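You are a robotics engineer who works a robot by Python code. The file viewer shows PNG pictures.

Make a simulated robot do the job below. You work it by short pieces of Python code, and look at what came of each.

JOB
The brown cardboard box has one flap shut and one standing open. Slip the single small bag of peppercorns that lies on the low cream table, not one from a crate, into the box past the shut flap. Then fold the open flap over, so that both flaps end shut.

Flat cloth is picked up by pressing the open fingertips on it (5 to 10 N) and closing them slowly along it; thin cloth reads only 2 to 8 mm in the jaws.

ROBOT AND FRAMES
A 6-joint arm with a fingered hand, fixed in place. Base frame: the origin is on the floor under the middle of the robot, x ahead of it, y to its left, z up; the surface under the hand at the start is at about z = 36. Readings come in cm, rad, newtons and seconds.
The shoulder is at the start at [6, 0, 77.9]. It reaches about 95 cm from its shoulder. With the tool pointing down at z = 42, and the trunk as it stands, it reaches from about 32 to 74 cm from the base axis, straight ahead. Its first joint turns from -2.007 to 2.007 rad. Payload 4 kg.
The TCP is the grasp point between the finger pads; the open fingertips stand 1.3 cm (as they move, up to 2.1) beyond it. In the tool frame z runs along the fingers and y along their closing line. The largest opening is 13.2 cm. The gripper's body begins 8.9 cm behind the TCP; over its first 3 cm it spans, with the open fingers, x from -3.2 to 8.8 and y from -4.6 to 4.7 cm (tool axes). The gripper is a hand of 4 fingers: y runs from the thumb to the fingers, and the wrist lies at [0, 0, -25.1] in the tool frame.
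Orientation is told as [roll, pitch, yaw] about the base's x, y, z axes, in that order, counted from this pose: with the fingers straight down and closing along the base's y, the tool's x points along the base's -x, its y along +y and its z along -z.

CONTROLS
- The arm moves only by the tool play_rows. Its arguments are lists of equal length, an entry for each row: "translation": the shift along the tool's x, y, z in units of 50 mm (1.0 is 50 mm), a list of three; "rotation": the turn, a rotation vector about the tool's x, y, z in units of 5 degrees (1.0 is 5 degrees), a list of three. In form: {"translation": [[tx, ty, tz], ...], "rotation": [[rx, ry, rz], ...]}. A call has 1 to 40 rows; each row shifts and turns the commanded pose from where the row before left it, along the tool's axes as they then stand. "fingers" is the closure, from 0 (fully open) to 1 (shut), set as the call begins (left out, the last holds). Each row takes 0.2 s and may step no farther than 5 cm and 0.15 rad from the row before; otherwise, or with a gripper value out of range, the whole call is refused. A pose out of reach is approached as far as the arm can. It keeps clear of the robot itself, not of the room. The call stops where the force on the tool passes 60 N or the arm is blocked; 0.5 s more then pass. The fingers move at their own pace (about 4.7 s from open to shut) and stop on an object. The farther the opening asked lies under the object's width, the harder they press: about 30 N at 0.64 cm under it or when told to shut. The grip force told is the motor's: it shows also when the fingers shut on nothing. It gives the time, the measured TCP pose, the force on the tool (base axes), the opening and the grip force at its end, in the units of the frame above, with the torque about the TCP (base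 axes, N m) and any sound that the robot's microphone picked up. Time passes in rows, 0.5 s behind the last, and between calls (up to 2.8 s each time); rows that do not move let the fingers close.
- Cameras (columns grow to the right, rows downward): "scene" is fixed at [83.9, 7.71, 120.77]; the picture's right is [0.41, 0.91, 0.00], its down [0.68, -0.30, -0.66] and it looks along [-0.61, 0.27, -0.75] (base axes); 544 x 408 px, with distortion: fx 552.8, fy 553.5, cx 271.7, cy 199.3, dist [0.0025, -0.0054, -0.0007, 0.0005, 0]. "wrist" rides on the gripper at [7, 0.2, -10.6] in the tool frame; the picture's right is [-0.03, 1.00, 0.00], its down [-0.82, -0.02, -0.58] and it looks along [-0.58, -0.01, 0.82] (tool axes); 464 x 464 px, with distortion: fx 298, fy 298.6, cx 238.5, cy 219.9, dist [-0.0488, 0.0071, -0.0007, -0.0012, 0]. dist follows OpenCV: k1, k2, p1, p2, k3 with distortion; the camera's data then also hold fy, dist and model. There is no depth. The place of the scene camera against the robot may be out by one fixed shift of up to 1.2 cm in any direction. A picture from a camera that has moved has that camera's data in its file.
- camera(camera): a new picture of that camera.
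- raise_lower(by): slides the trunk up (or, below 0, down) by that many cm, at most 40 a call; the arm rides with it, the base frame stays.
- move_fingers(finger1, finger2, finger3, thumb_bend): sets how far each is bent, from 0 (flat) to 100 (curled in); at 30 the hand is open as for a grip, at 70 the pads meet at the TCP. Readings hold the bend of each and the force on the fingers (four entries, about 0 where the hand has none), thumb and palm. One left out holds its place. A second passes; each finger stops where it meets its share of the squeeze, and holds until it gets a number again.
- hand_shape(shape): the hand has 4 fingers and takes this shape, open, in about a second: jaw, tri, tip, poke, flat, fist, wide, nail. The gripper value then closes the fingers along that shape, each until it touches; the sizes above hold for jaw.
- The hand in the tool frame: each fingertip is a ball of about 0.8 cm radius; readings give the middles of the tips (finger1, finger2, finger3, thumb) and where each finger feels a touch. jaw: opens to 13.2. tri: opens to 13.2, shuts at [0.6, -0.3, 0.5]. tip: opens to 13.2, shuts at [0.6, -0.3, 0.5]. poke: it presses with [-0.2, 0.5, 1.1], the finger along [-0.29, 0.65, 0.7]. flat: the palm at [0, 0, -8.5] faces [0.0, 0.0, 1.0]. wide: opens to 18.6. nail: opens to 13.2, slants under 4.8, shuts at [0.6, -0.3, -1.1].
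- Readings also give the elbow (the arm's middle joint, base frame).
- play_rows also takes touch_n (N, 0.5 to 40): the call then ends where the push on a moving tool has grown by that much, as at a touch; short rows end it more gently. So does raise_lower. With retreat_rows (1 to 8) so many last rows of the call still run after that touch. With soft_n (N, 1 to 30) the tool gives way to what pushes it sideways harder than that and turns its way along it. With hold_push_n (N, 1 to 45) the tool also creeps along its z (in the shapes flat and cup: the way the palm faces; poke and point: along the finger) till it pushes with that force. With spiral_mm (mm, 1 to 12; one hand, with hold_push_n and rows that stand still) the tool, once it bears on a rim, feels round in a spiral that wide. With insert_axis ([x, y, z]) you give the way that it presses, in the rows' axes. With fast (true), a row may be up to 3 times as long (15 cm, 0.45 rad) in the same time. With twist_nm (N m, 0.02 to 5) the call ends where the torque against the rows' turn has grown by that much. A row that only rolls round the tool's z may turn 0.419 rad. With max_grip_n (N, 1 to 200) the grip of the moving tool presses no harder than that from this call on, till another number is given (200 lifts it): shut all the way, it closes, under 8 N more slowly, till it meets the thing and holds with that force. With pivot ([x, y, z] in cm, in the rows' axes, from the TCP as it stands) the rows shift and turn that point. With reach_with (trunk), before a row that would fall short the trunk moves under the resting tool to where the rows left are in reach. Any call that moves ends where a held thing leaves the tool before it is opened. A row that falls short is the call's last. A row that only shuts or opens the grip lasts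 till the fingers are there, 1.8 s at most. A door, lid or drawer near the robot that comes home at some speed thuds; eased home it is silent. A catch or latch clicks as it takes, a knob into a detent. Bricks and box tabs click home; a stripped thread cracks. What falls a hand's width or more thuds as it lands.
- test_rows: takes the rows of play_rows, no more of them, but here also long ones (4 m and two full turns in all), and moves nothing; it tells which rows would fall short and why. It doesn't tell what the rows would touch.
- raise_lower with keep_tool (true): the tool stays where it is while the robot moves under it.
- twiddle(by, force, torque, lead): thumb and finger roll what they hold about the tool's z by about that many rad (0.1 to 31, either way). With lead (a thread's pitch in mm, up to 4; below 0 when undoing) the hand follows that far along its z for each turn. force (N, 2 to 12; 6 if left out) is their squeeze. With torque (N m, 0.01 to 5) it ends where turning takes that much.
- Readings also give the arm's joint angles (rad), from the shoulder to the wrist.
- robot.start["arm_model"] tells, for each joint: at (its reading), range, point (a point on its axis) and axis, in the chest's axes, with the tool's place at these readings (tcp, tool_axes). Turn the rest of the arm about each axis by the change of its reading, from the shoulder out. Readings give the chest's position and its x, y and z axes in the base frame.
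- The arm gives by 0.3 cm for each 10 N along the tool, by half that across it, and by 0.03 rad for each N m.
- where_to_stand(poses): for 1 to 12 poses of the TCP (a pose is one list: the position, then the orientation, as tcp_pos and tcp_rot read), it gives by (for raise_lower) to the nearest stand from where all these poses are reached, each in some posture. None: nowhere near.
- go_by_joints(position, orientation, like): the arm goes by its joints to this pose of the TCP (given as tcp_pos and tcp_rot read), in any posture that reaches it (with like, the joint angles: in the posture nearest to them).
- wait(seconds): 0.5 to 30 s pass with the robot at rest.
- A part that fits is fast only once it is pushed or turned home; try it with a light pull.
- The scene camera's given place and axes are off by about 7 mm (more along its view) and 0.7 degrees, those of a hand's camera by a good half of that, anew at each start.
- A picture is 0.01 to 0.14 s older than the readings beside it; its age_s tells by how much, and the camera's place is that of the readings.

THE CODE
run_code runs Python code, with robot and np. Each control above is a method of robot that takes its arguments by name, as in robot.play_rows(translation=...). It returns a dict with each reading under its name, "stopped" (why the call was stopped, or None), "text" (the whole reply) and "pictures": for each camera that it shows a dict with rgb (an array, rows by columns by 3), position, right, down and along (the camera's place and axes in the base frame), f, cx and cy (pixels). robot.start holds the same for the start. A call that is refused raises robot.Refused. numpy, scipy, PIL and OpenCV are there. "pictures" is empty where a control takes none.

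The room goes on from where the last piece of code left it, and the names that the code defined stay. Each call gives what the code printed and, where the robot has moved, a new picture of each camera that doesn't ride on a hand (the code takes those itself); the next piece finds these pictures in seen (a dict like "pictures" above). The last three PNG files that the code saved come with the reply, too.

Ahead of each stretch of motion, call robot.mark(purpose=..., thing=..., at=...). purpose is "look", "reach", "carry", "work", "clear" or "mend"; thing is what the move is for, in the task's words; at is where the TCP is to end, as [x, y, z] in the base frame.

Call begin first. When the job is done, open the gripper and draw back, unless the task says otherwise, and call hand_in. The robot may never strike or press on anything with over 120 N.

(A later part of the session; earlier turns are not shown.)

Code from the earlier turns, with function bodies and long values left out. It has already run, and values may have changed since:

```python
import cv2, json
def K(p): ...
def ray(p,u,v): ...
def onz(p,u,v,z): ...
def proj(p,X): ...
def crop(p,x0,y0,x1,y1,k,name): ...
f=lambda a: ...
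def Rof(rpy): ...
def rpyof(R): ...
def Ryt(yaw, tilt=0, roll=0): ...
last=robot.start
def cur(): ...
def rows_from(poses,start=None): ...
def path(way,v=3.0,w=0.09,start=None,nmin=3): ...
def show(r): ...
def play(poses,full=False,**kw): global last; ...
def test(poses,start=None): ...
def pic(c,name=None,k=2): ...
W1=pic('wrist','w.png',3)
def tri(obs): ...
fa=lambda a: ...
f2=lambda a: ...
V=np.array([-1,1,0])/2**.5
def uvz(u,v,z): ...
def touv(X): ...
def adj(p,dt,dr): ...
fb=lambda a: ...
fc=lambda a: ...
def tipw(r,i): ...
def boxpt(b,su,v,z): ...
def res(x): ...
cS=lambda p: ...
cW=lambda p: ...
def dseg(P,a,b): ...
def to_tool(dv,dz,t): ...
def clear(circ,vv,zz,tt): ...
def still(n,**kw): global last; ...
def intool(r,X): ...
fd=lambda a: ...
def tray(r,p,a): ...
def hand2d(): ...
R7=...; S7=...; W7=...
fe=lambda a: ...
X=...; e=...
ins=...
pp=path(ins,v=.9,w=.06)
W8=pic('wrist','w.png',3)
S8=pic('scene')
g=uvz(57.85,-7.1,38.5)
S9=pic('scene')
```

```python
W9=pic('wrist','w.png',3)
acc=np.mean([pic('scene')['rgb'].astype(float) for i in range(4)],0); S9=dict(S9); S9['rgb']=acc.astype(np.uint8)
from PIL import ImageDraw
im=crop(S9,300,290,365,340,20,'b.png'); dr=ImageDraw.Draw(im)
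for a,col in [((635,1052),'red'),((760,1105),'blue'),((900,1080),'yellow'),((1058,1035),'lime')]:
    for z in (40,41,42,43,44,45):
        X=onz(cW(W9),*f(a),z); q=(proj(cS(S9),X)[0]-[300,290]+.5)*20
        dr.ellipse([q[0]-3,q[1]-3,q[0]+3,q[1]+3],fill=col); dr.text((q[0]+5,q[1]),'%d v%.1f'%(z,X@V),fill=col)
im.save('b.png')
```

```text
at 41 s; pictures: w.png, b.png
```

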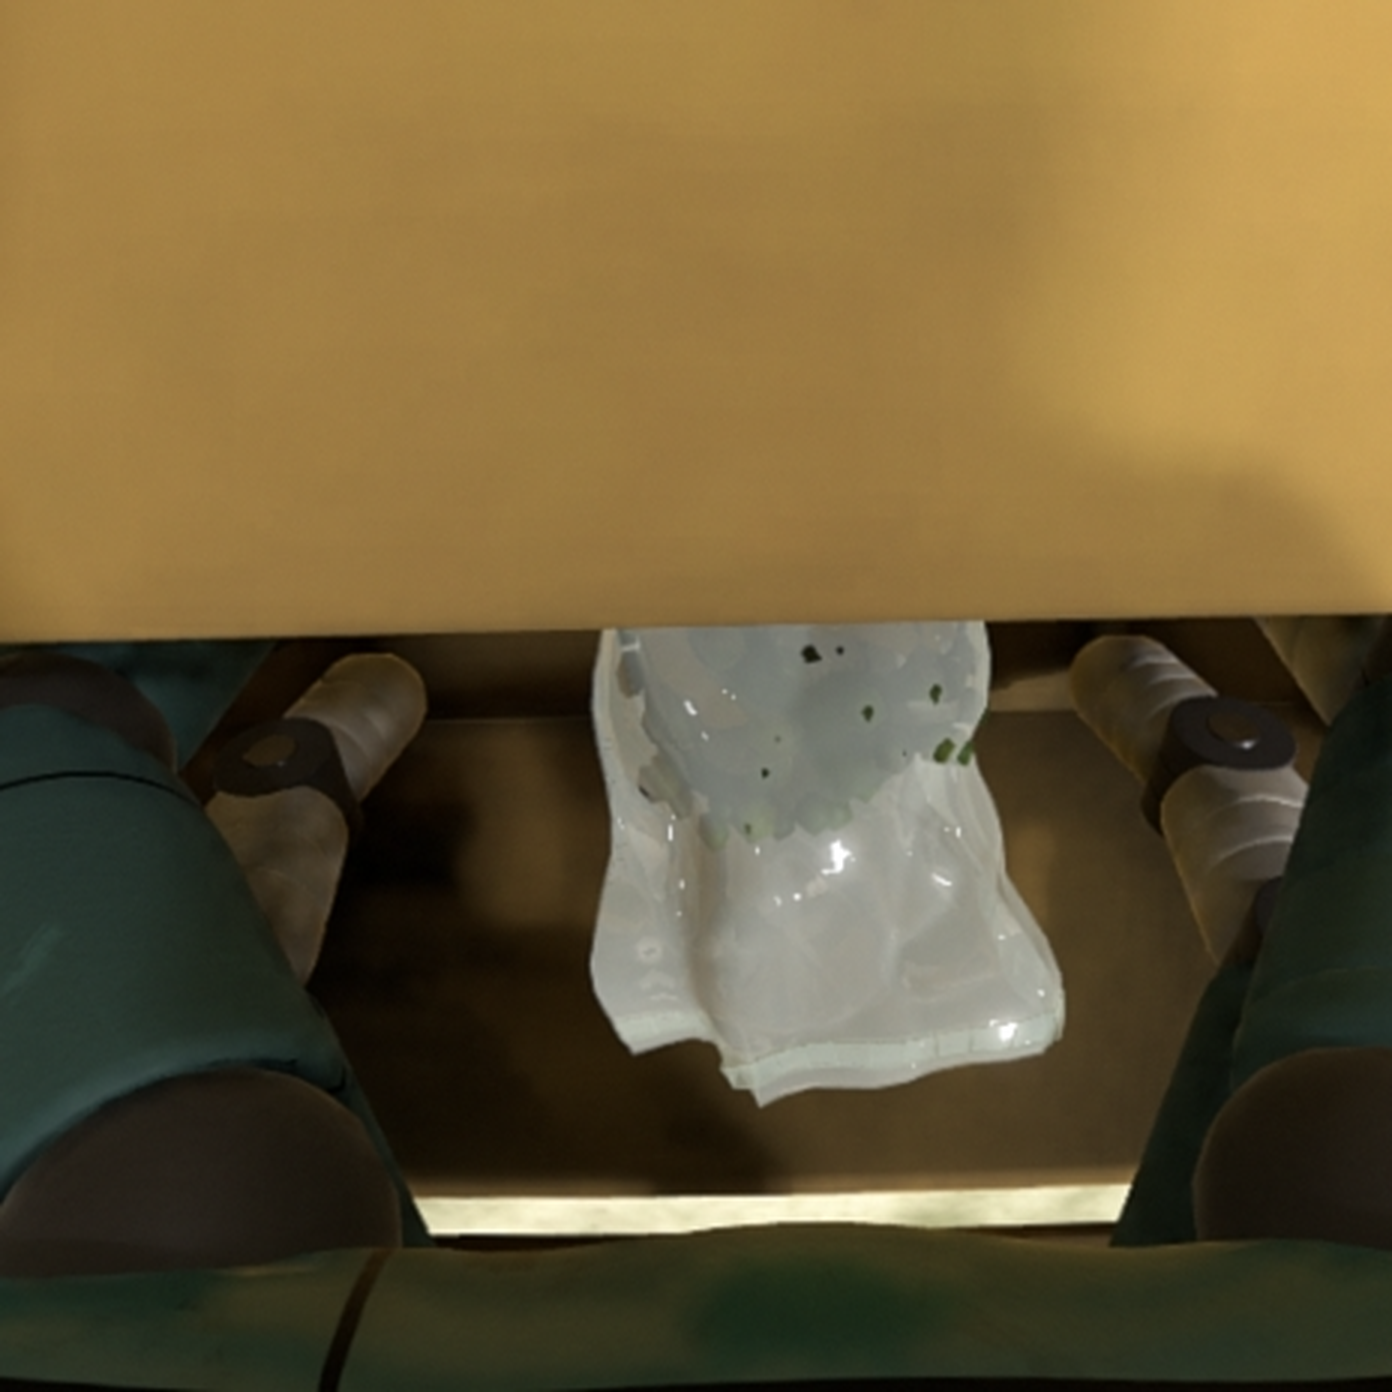

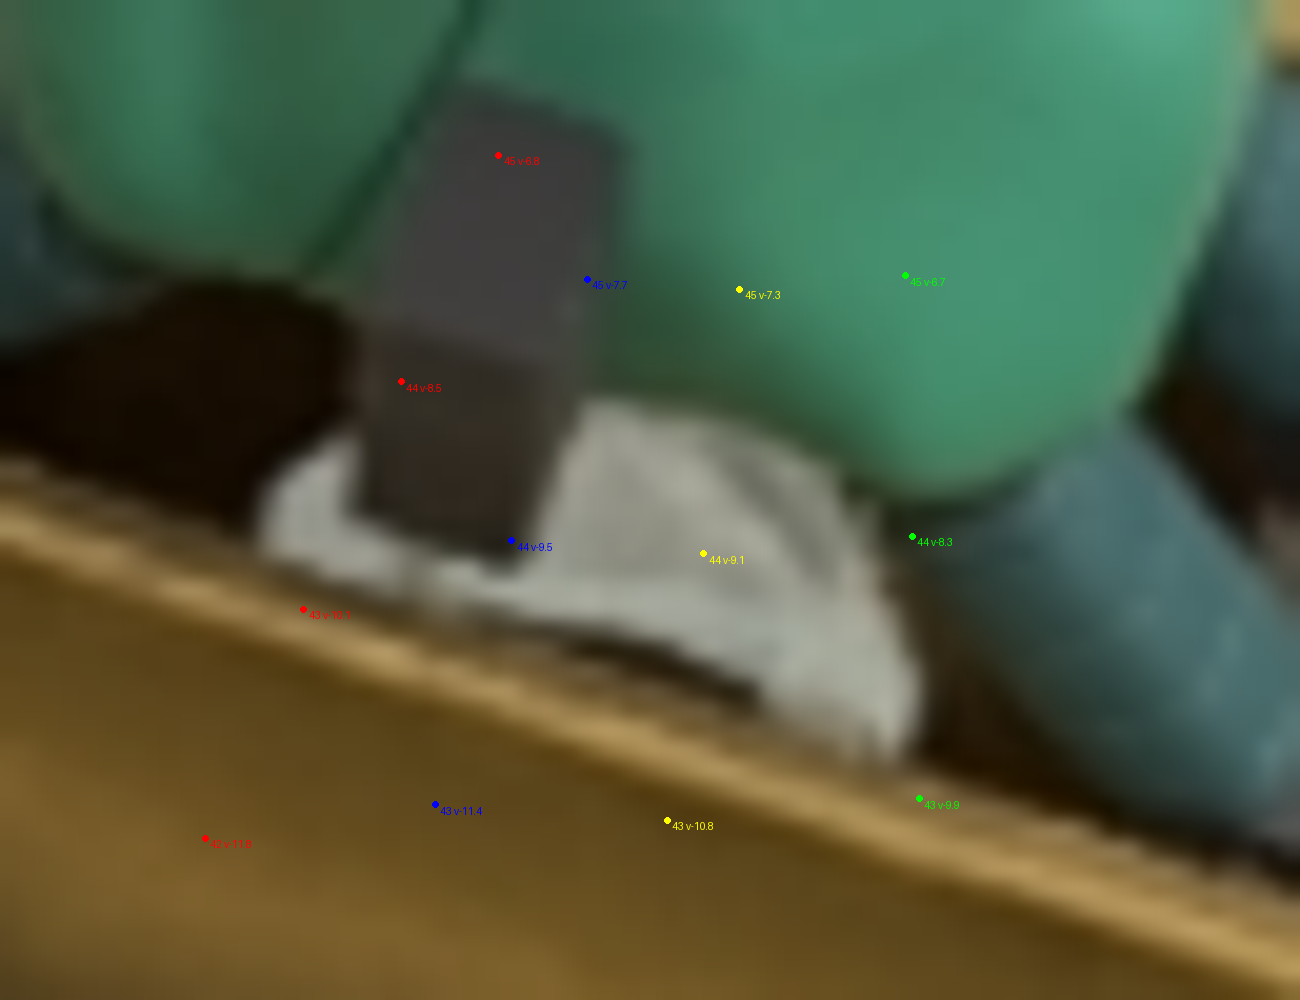

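```python
g=uvz(57.8,-8.2,51.3)
robot.mark(purpose='clear',thing='small bag of peppercorns',at=g.tolist())
play(path([(uvz(57.8,-7.15,42),Ryt(-45,0)),(uvz(57.8,-7.15,46),Ryt(-45,0)),(g,Ryt(-45,3))],v=1.7)); R10=dict(last); print(touv(last['tcp_pos']))
W10=pic('wrist','w.png',3); S10=pic('scene'); crop(S10,230,195,440,390,6,'b.png')
```

```text
{'t': 43.0, 'stopped': None, 'tcp_pos': [46.8, 35.13, 51.34], 'tcp_rot': [-0.002, 0.049, -0.783], 'force': [-0.3, -0.2, -0.4], 'torque': [0.0, 0.03, 0.03], 'grip_width': 10.13, 'grasp_force': 0.0}
[57.93 -8.25 51.34]
at 43 s; pictures: scene, w.png, b.png
```

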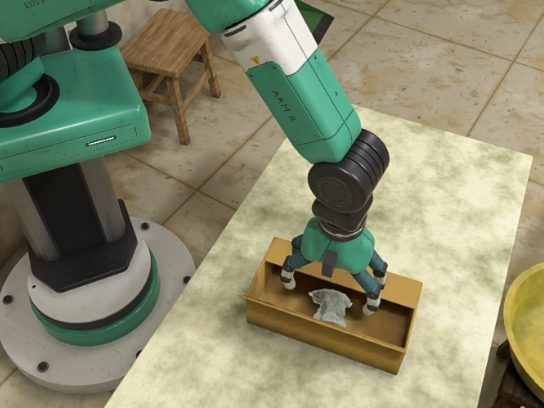

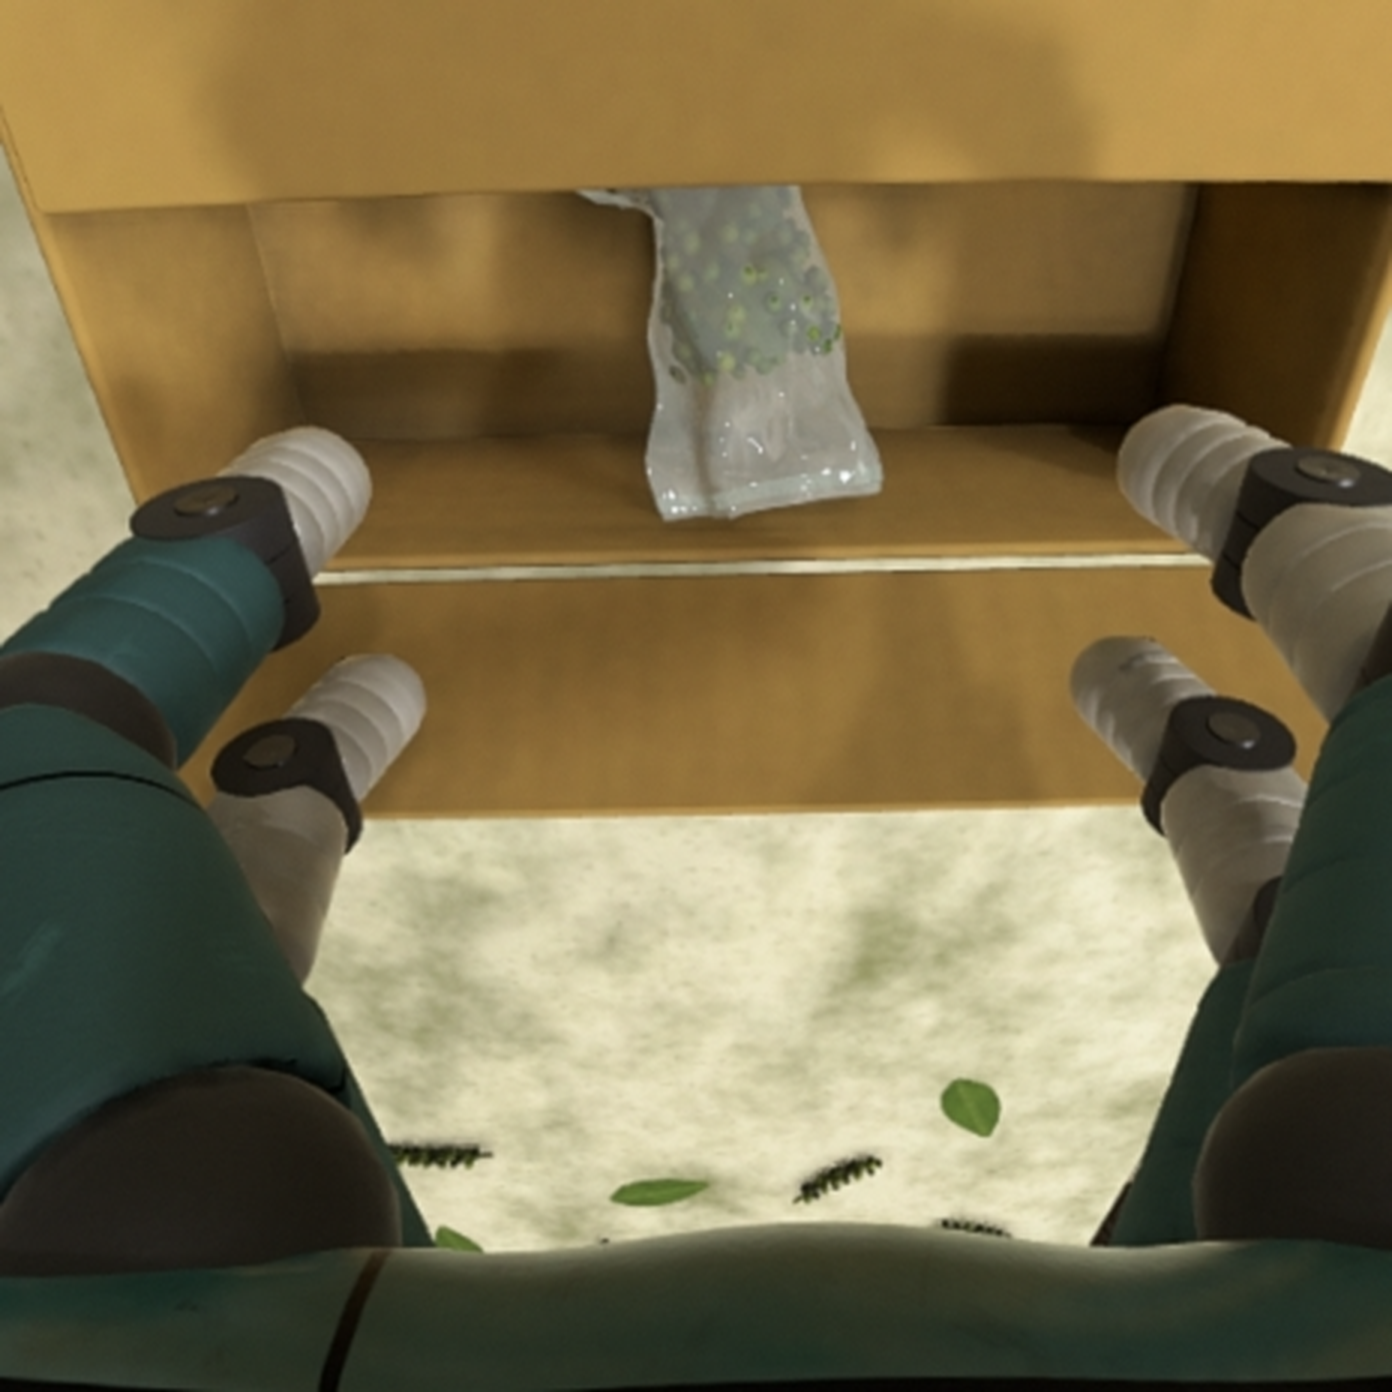

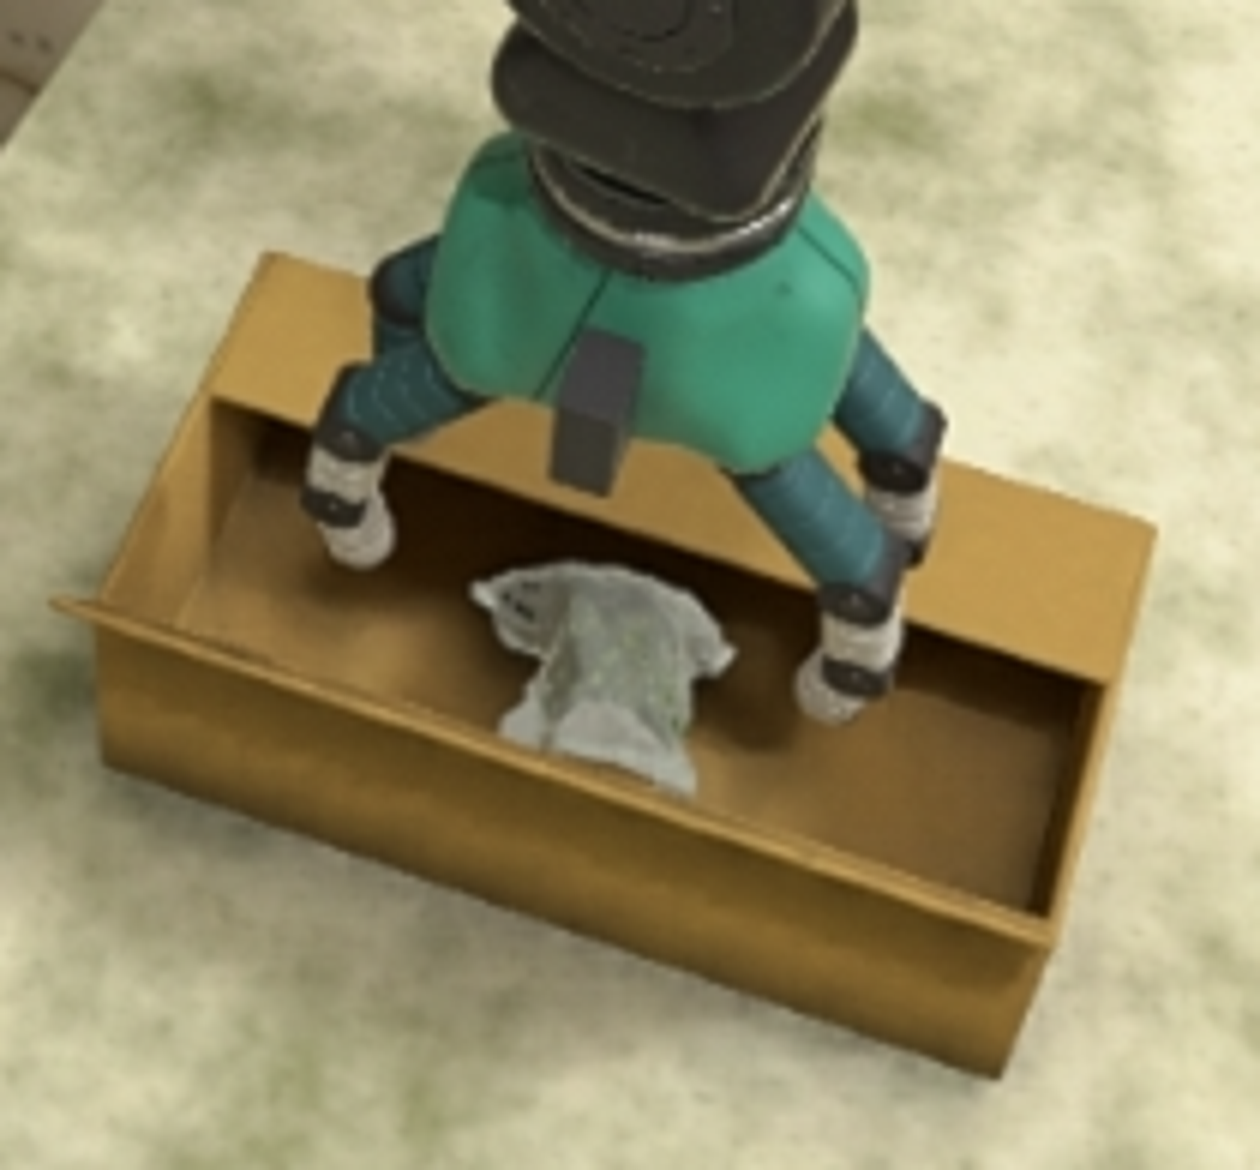

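```python
for n,a,b in [('L',(635,1052),(665,520)),('top',(760,1105),(732,518)),('R',(1058,1038),(880,490)),('p4',(811,654),(750,272)),('p5',(965,752),(838,331)),('rim',(750,1175),(750,543)),('rimout',(750,1192),(750,562)),('flaproot',(750,1228),(750,574))]:
    X,e=tri([(cW(W9),f(a)),(cW(W10),f(b))]); print(n,touv(X),e)
print('tip',touv(onz(cW(W10),*f((750,815)),49.25)),touv(onz(cS(S10),*fe((50,601)),49.3)),touv(onz(cS(S10),*fe((1052,943)),49.3)))
print([touv(onz(cS(S10),*fe(a),36.6)) for a in [(470,590),(735,652),(600,562)]])
```

```text
L [ 56.23 -10.28  42.89] [0.06, 0.06]
top [57.75 -9.87 43.8 ] [0.01, 0.01]
R [61.09 -9.48 43.33] [0.01, 0.01]
p4 [58.26 -5.   42.2 ] [0.03, 0.03]
p5 [60.03 -6.32 42.05] [0.12, 0.12]
rim [ 57.88 -10.21  44.4 ] [0.24, 0.24]
rimout [ 57.88 -10.69  44.37] [0.24, 0.24]
flaproot [ 57.87 -10.82  44.69] [0.24, 0.24]
tip [ 57.96 -13.73  49.25] [ 44.98 -13.76  49.3 ] [ 70.28 -13.79  49.3 ]
[array([52.79, -1.89, 36.6 ]), array([60.66, -1.08, 36.6 ]), array([56.09,  0.43, 36.6 ])]
at 43 s; pictures: none, as the robot has not moved
```

```python
def ball(v_,z_,t,u_=57.8):
    R=Ryt(-45,t); return (uvz(u_,v_,z_)-R@np.array([1.85,0,.5]),R)
way=[(uvz(57.8,-12.5,52.6),Ryt(-45,5)),(uvz(57.8,-17.0,51.5),Ryt(-45,9)),ball(-15.9,47.5,12)]
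robot.mark(purpose='reach',thing='open flap',at=way[-1][0].tolist())
play(path(way,v=1.7)); R11=dict(last); print(touv(last['tcp_pos']),[touv(tipw(last,i)) for i in (0,3)])
W11=pic('wrist','w.png',2); S11=pic('scene'); crop(S11,230,195,440,390,5,'b.png')
```

```text
{'t': 45.4, 'stopped': None, 'tcp_pos': [53.5, 28.26, 47.6], 'tcp_rot': [0.005, 0.211, -0.787], 'force': [0.2, -0.2, 0.1], 'torque': [0.01, 0.01, -0.02], 'grip_width': 10.13, 'grasp_force': 0.0}
[ 57.81 -17.85  47.6 ] [array([ 63.74, -16.  ,  47.46]), array([ 51.96, -15.8 ,  47.46])]
at 45 s; pictures: scene, w.png, b.png
```

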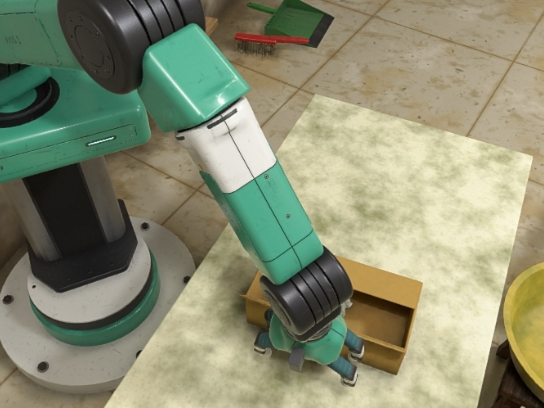

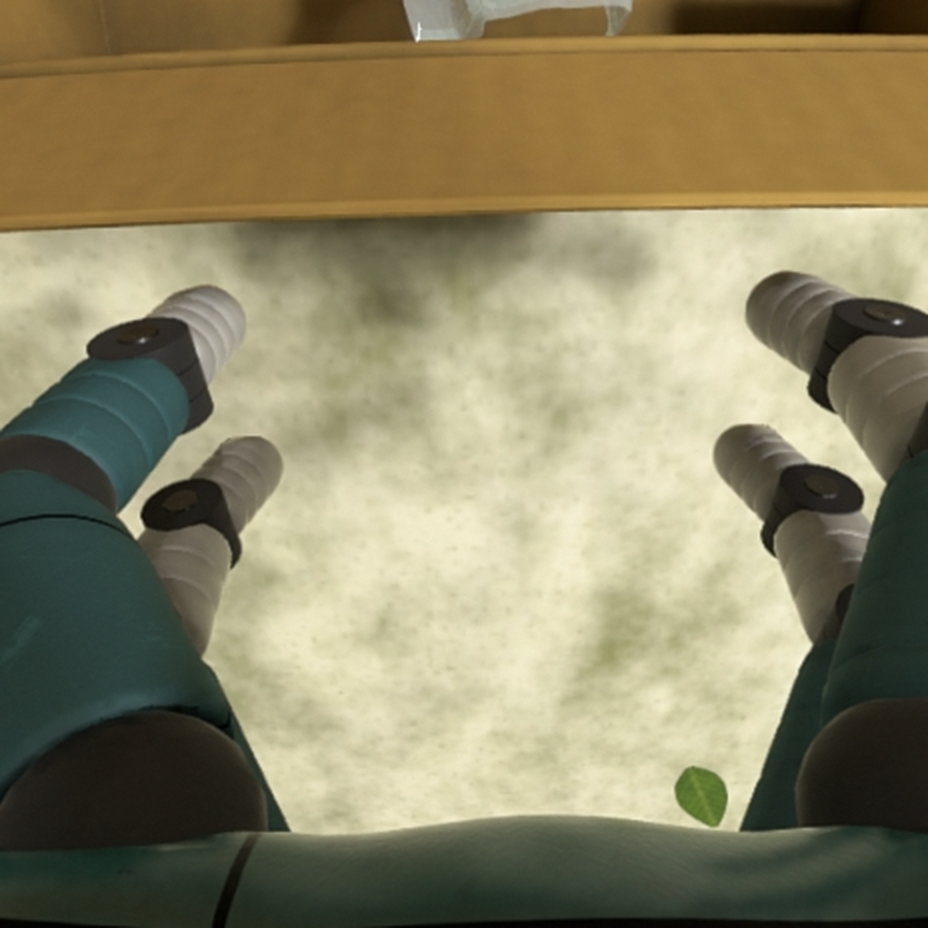

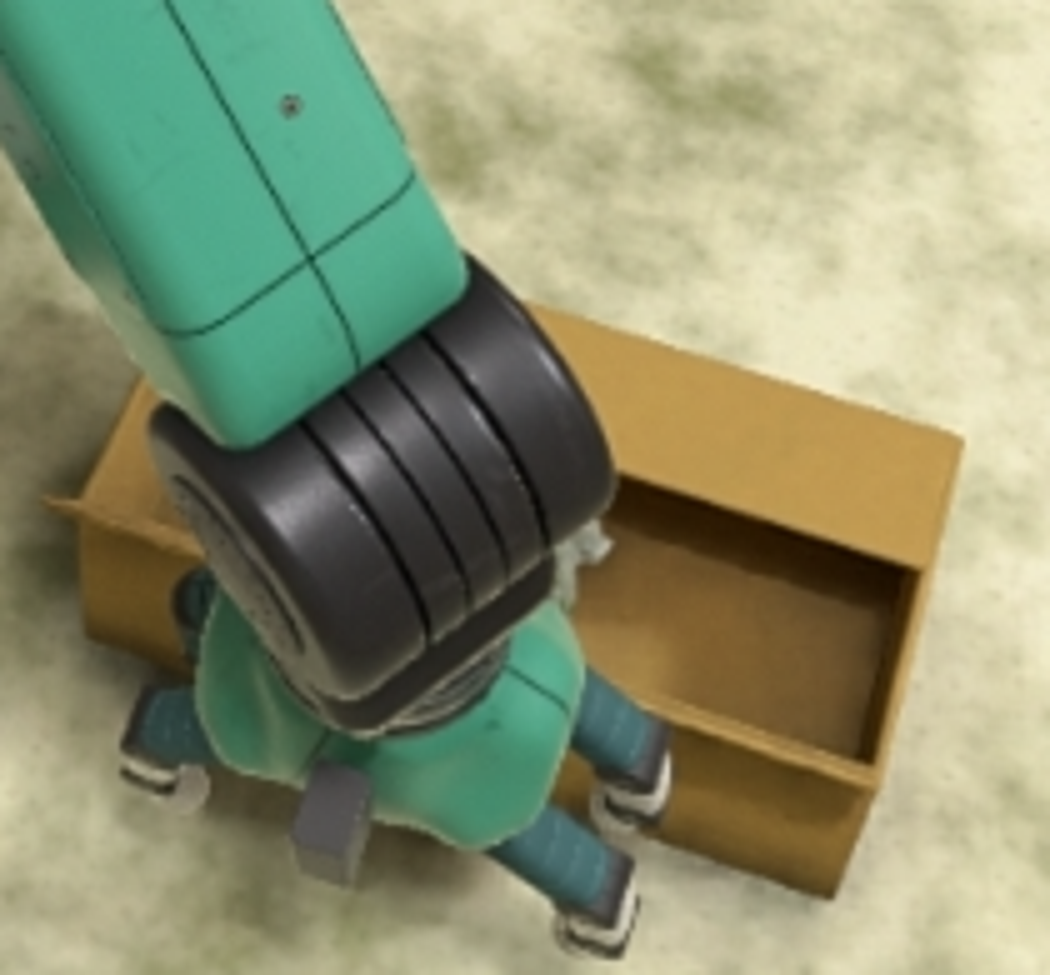

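```python
Hn=np.array([-10.8,44.35])
def arc(phi,t,r=4.15):
    a=np.radians(phi); c=Hn+r*np.array([np.cos(a),np.sin(a)])+.95*np.array([-np.sin(a),np.cos(a)]); return ball(c[0],c[1],t)
way=[ball(-14.5,47.6,12),arc(103,11),arc(90,9),arc(75,6),arc(60,3),arc(48,0)]
robot.mark(purpose='work',thing='open flap',at=way[-1][0].tolist())
play(path(way,v=.8),touch_n=6); R12=dict(last); print(touv(last['tcp_pos']),[touv(tipw(last,i)) for i in (0,3)],last['finger forces'])
W12=pic('wrist','w.png',2); S12=pic('scene'); crop(S12,230,195,440,390,5,'b.png')
```

```text
{'t': 49.0, 'stopped': None, 'tcp_pos': [48.12, 33.27, 48.46], 'tcp_rot': [-0.001, 0.0, -0.787], 'force': [-0.2, 0.3, -0.3], 'torque': [-0.03, 0.02, 0.01], 'grip_width': 10.13, 'grasp_force': 0.0}
[ 57.55 -10.5   48.46] [array([63.47, -8.72, 47.89]), array([51.69, -8.53, 47.94])] [0.0, 0.0, 0.0, 0.0, 0.1, 0.0]
at 49 s; pictures: scene, w.png, b.png
```

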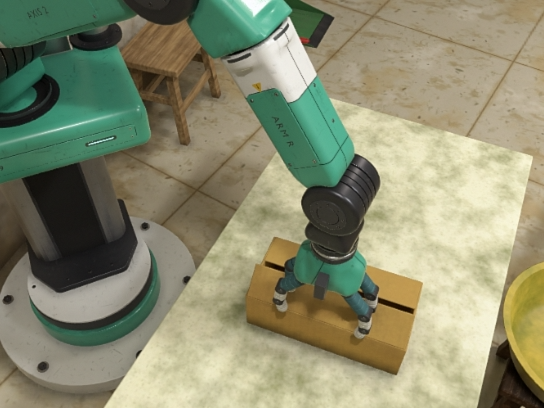

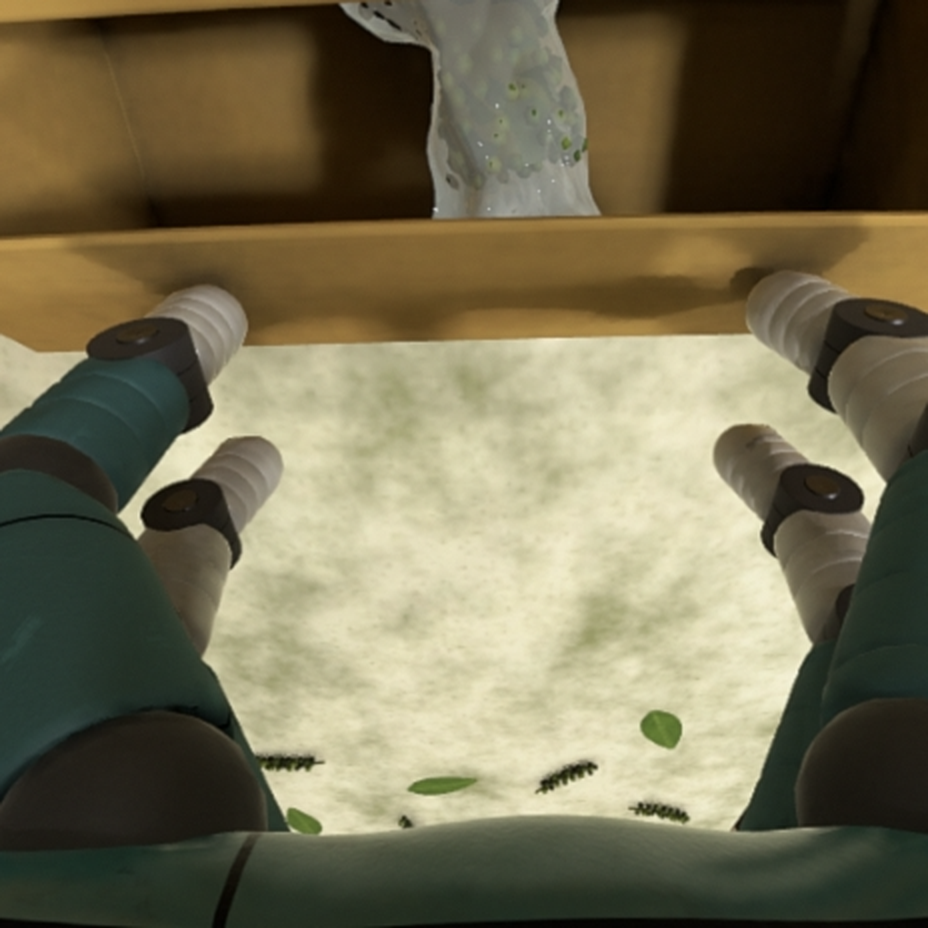

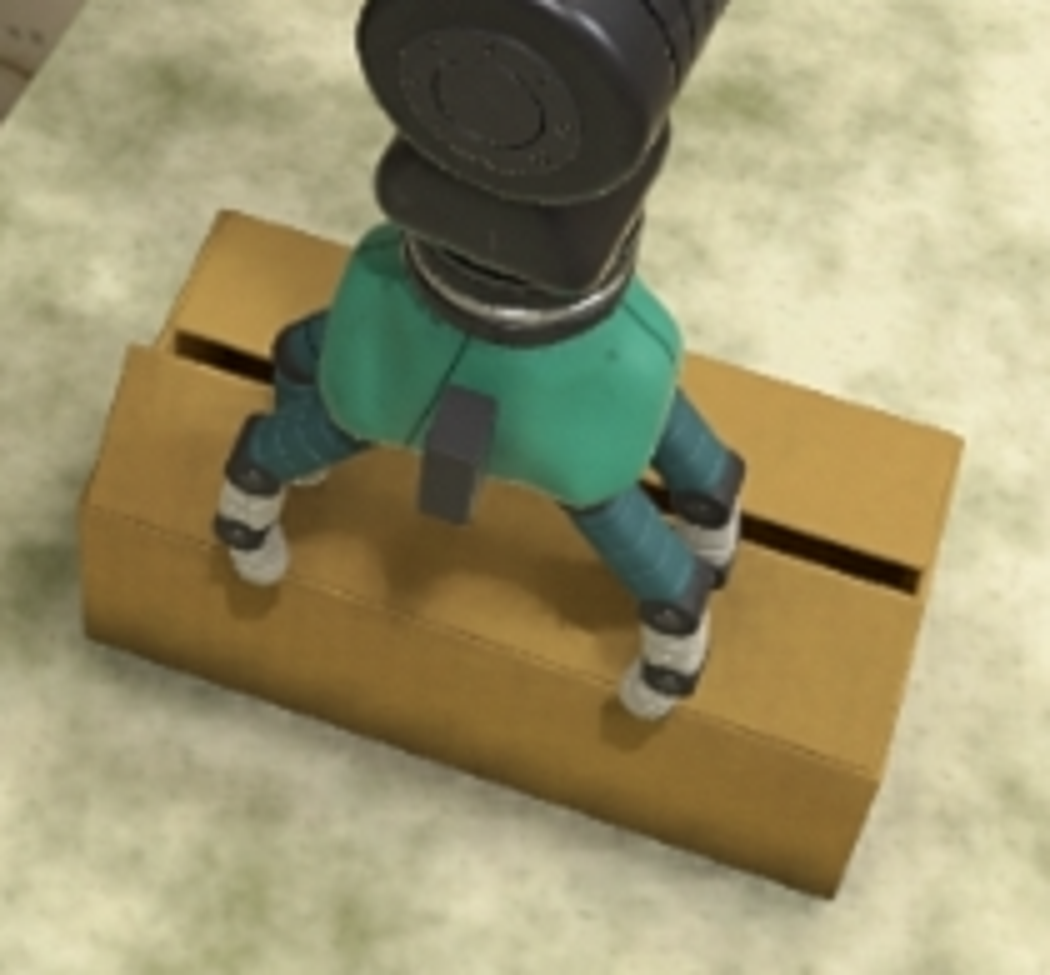

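```python
way=[arc(35,-3),arc(20,-6),arc(10,-7),arc(-1,-8)]
robot.mark(purpose='work',thing='open flap',at=way[-1][0].tolist())
play(path(way,v=.6),touch_n=3); R13=dict(last); print(touv(last['tcp_pos']),[touv(tipw(last,i)) for i in (0,3)],last['finger forces'])
W13=pic('wrist','w.png',3); S13=pic('scene'); crop(S13,230,195,440,390,6,'b.png')
```

```text
{'t': 51.8, 'stopped': "stopped in row 8: the force on the tool changed by as much as was asked; the commanded pose now lies on the row's line, as far along as the tool got", 'tcp_pos': [46.87, 34.97, 46.37], 'tcp_rot': [0.0, -0.142, -0.783], 'force': [-0.5, -0.1, -0.1], 'torque': [0.02, -0.01, -0.01], 'grip_width': 10.33, 'grasp_force': 0.1}
[57.87 -8.41 46.37] [array([63.86, -6.66, 45.63]), array([52.01, -6.56, 45.57])] [0.3, 0.0, 0.0, 0.1, 0.1, 0.0]
at 52 s; pictures: scene, w.png, b.png
```

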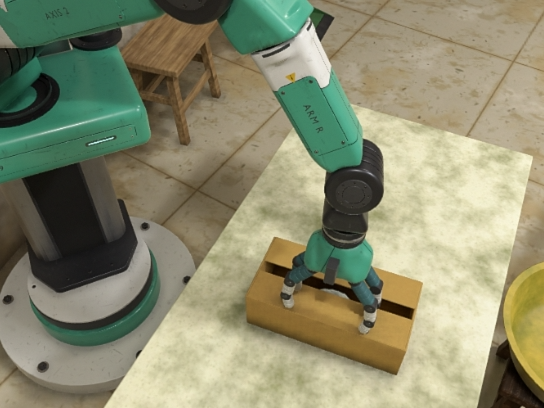

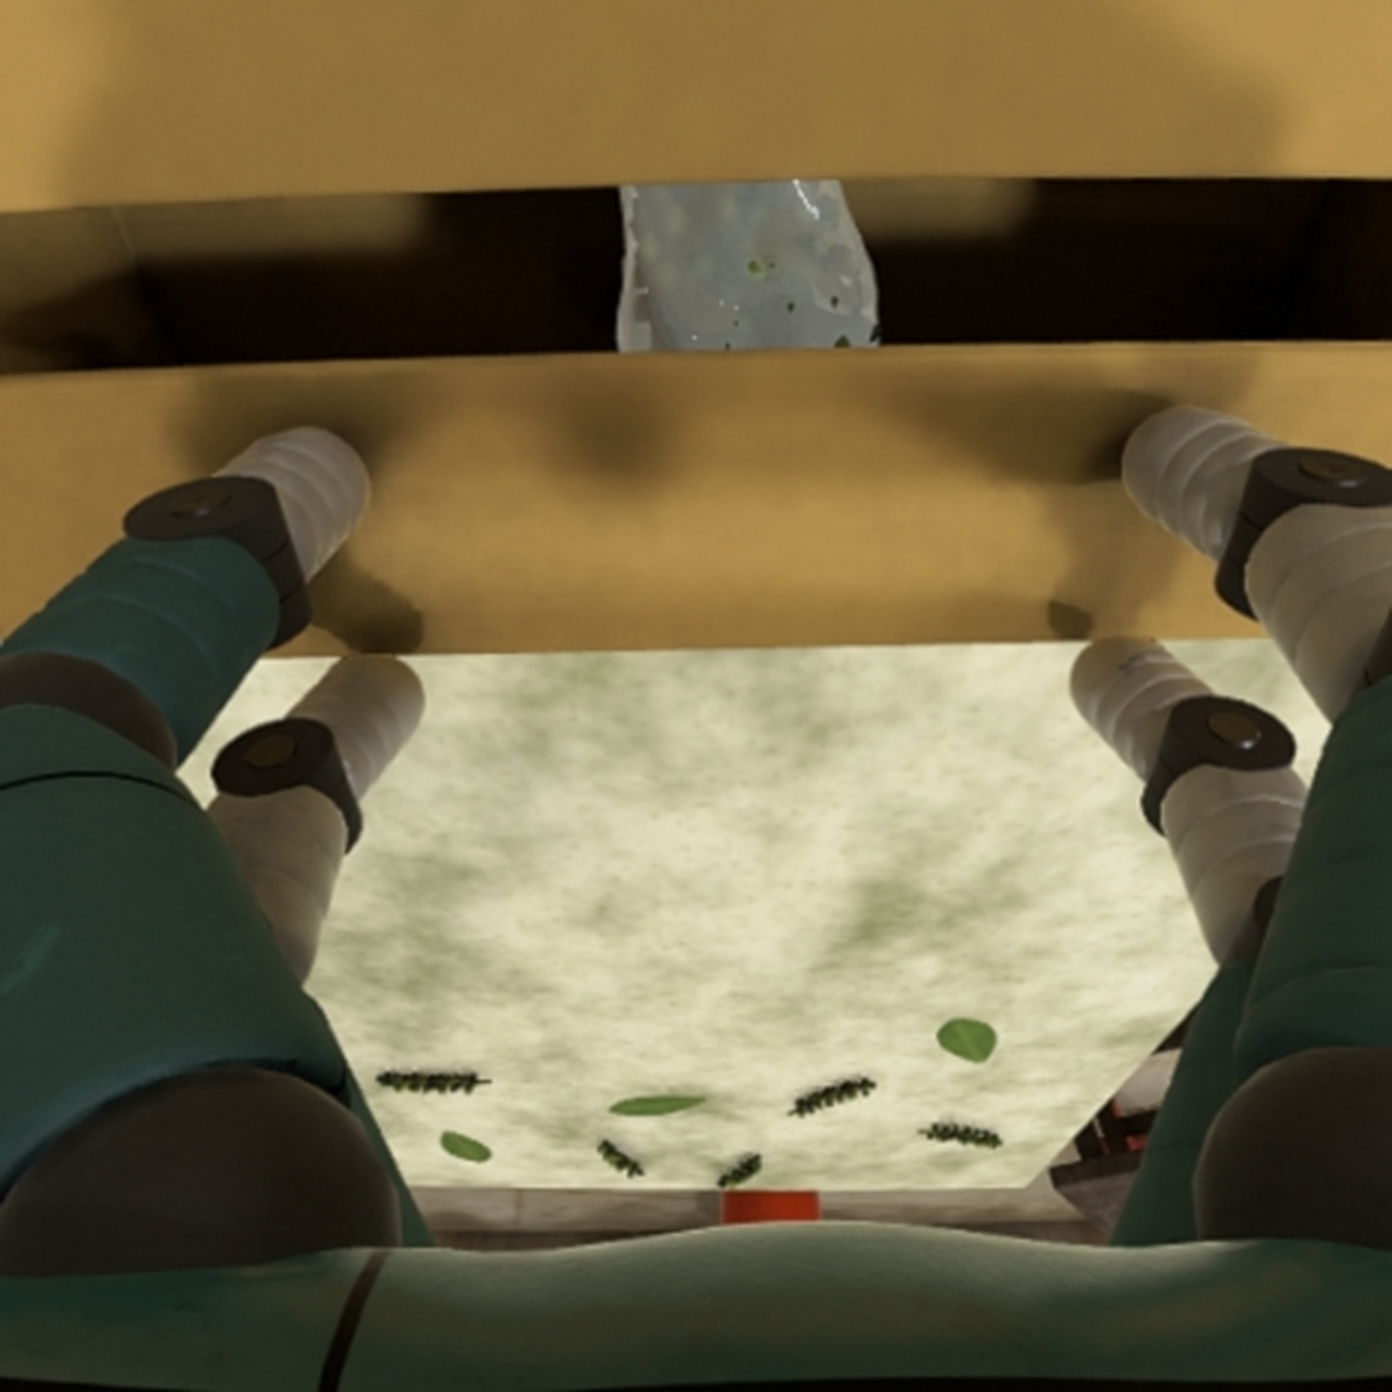

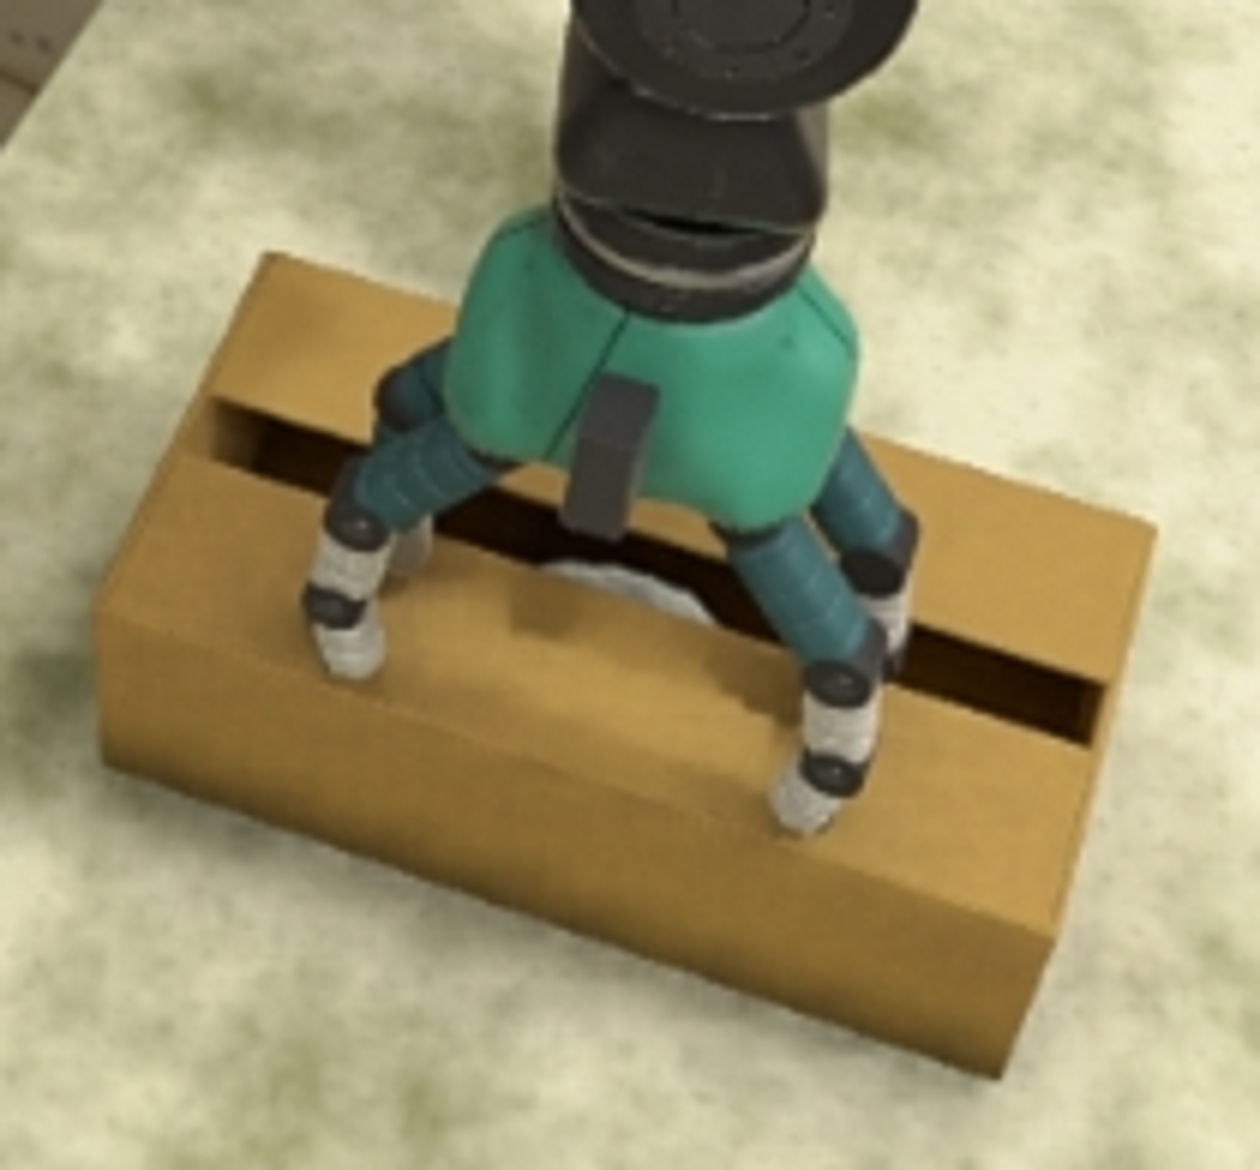

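```python
g=uvz(57.8,-7.0,62)
robot.mark(purpose='clear',thing='cardboard box',at=g.tolist())
play(path([(g,Ryt(-45,0))],v=2.6),fingers=0.0)
W14=pic('wrist'); 
last=robot.wait(seconds=2); show(last)
W15=pic('wrist','w.png',3); S15=pic('scene'); crop(S15,230,195,440,390,6,'b.png')
print(np.abs(cv2.GaussianBlur(W14['rgb'].astype(float)-W15['rgb'],(0,0),1.5)).max())
```

```text
{'t': 53.9, 'stopped': None, 'tcp_pos': [45.93, 35.89, 61.9], 'tcp_rot': [-0.005, 0.003, -0.79], 'force': [0.3, 0.4, 0.2], 'torque': [0.0, 0.01, 0.01], 'grip_width': 13.21, 'grasp_force': 0.1}
{'t': 55.9, 'stopped': None, 'tcp_pos': [45.92, 35.9, 61.88], 'tcp_rot': [-0.005, 0.003, -0.79], 'force': [0.2, 0.6, 0.4], 'torque': [0.0, -0.01, -0.03], 'grip_width': 13.21, 'grasp_force': 0.1}
31.225967316810294
at 56 s; pictures: scene, w.png, b.png
```

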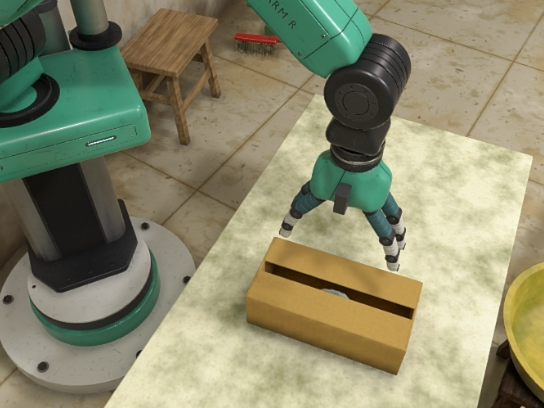

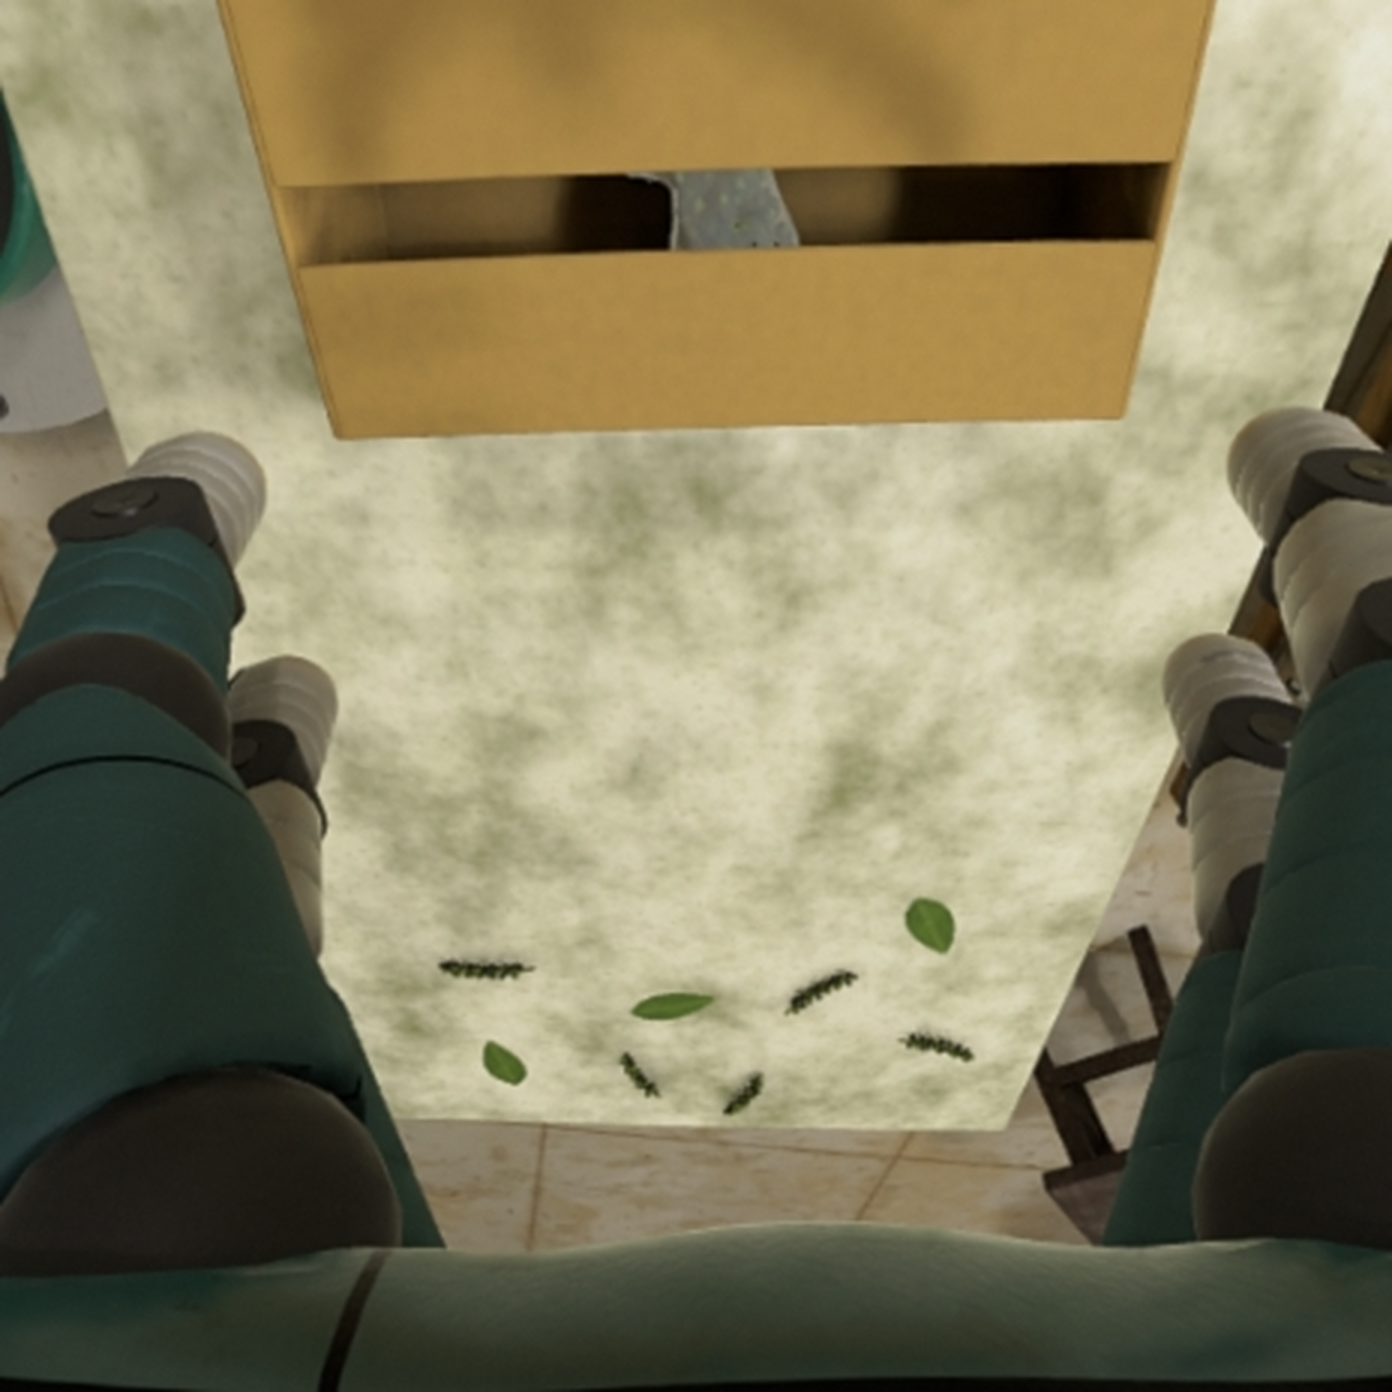

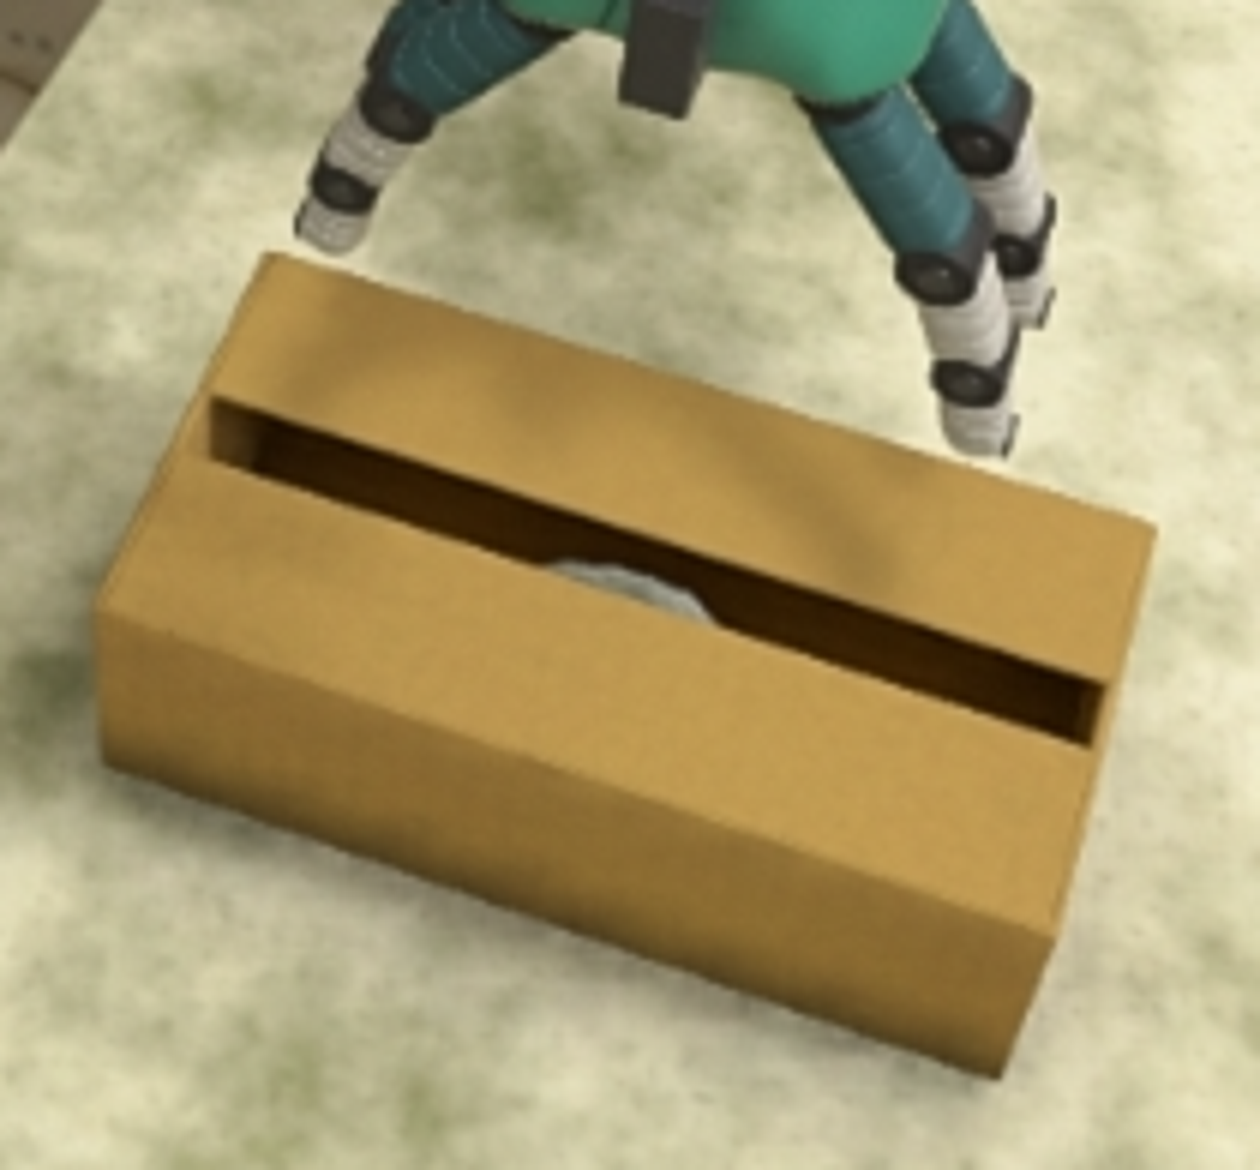

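Request:
hand_in()

```text
Handed in.
```

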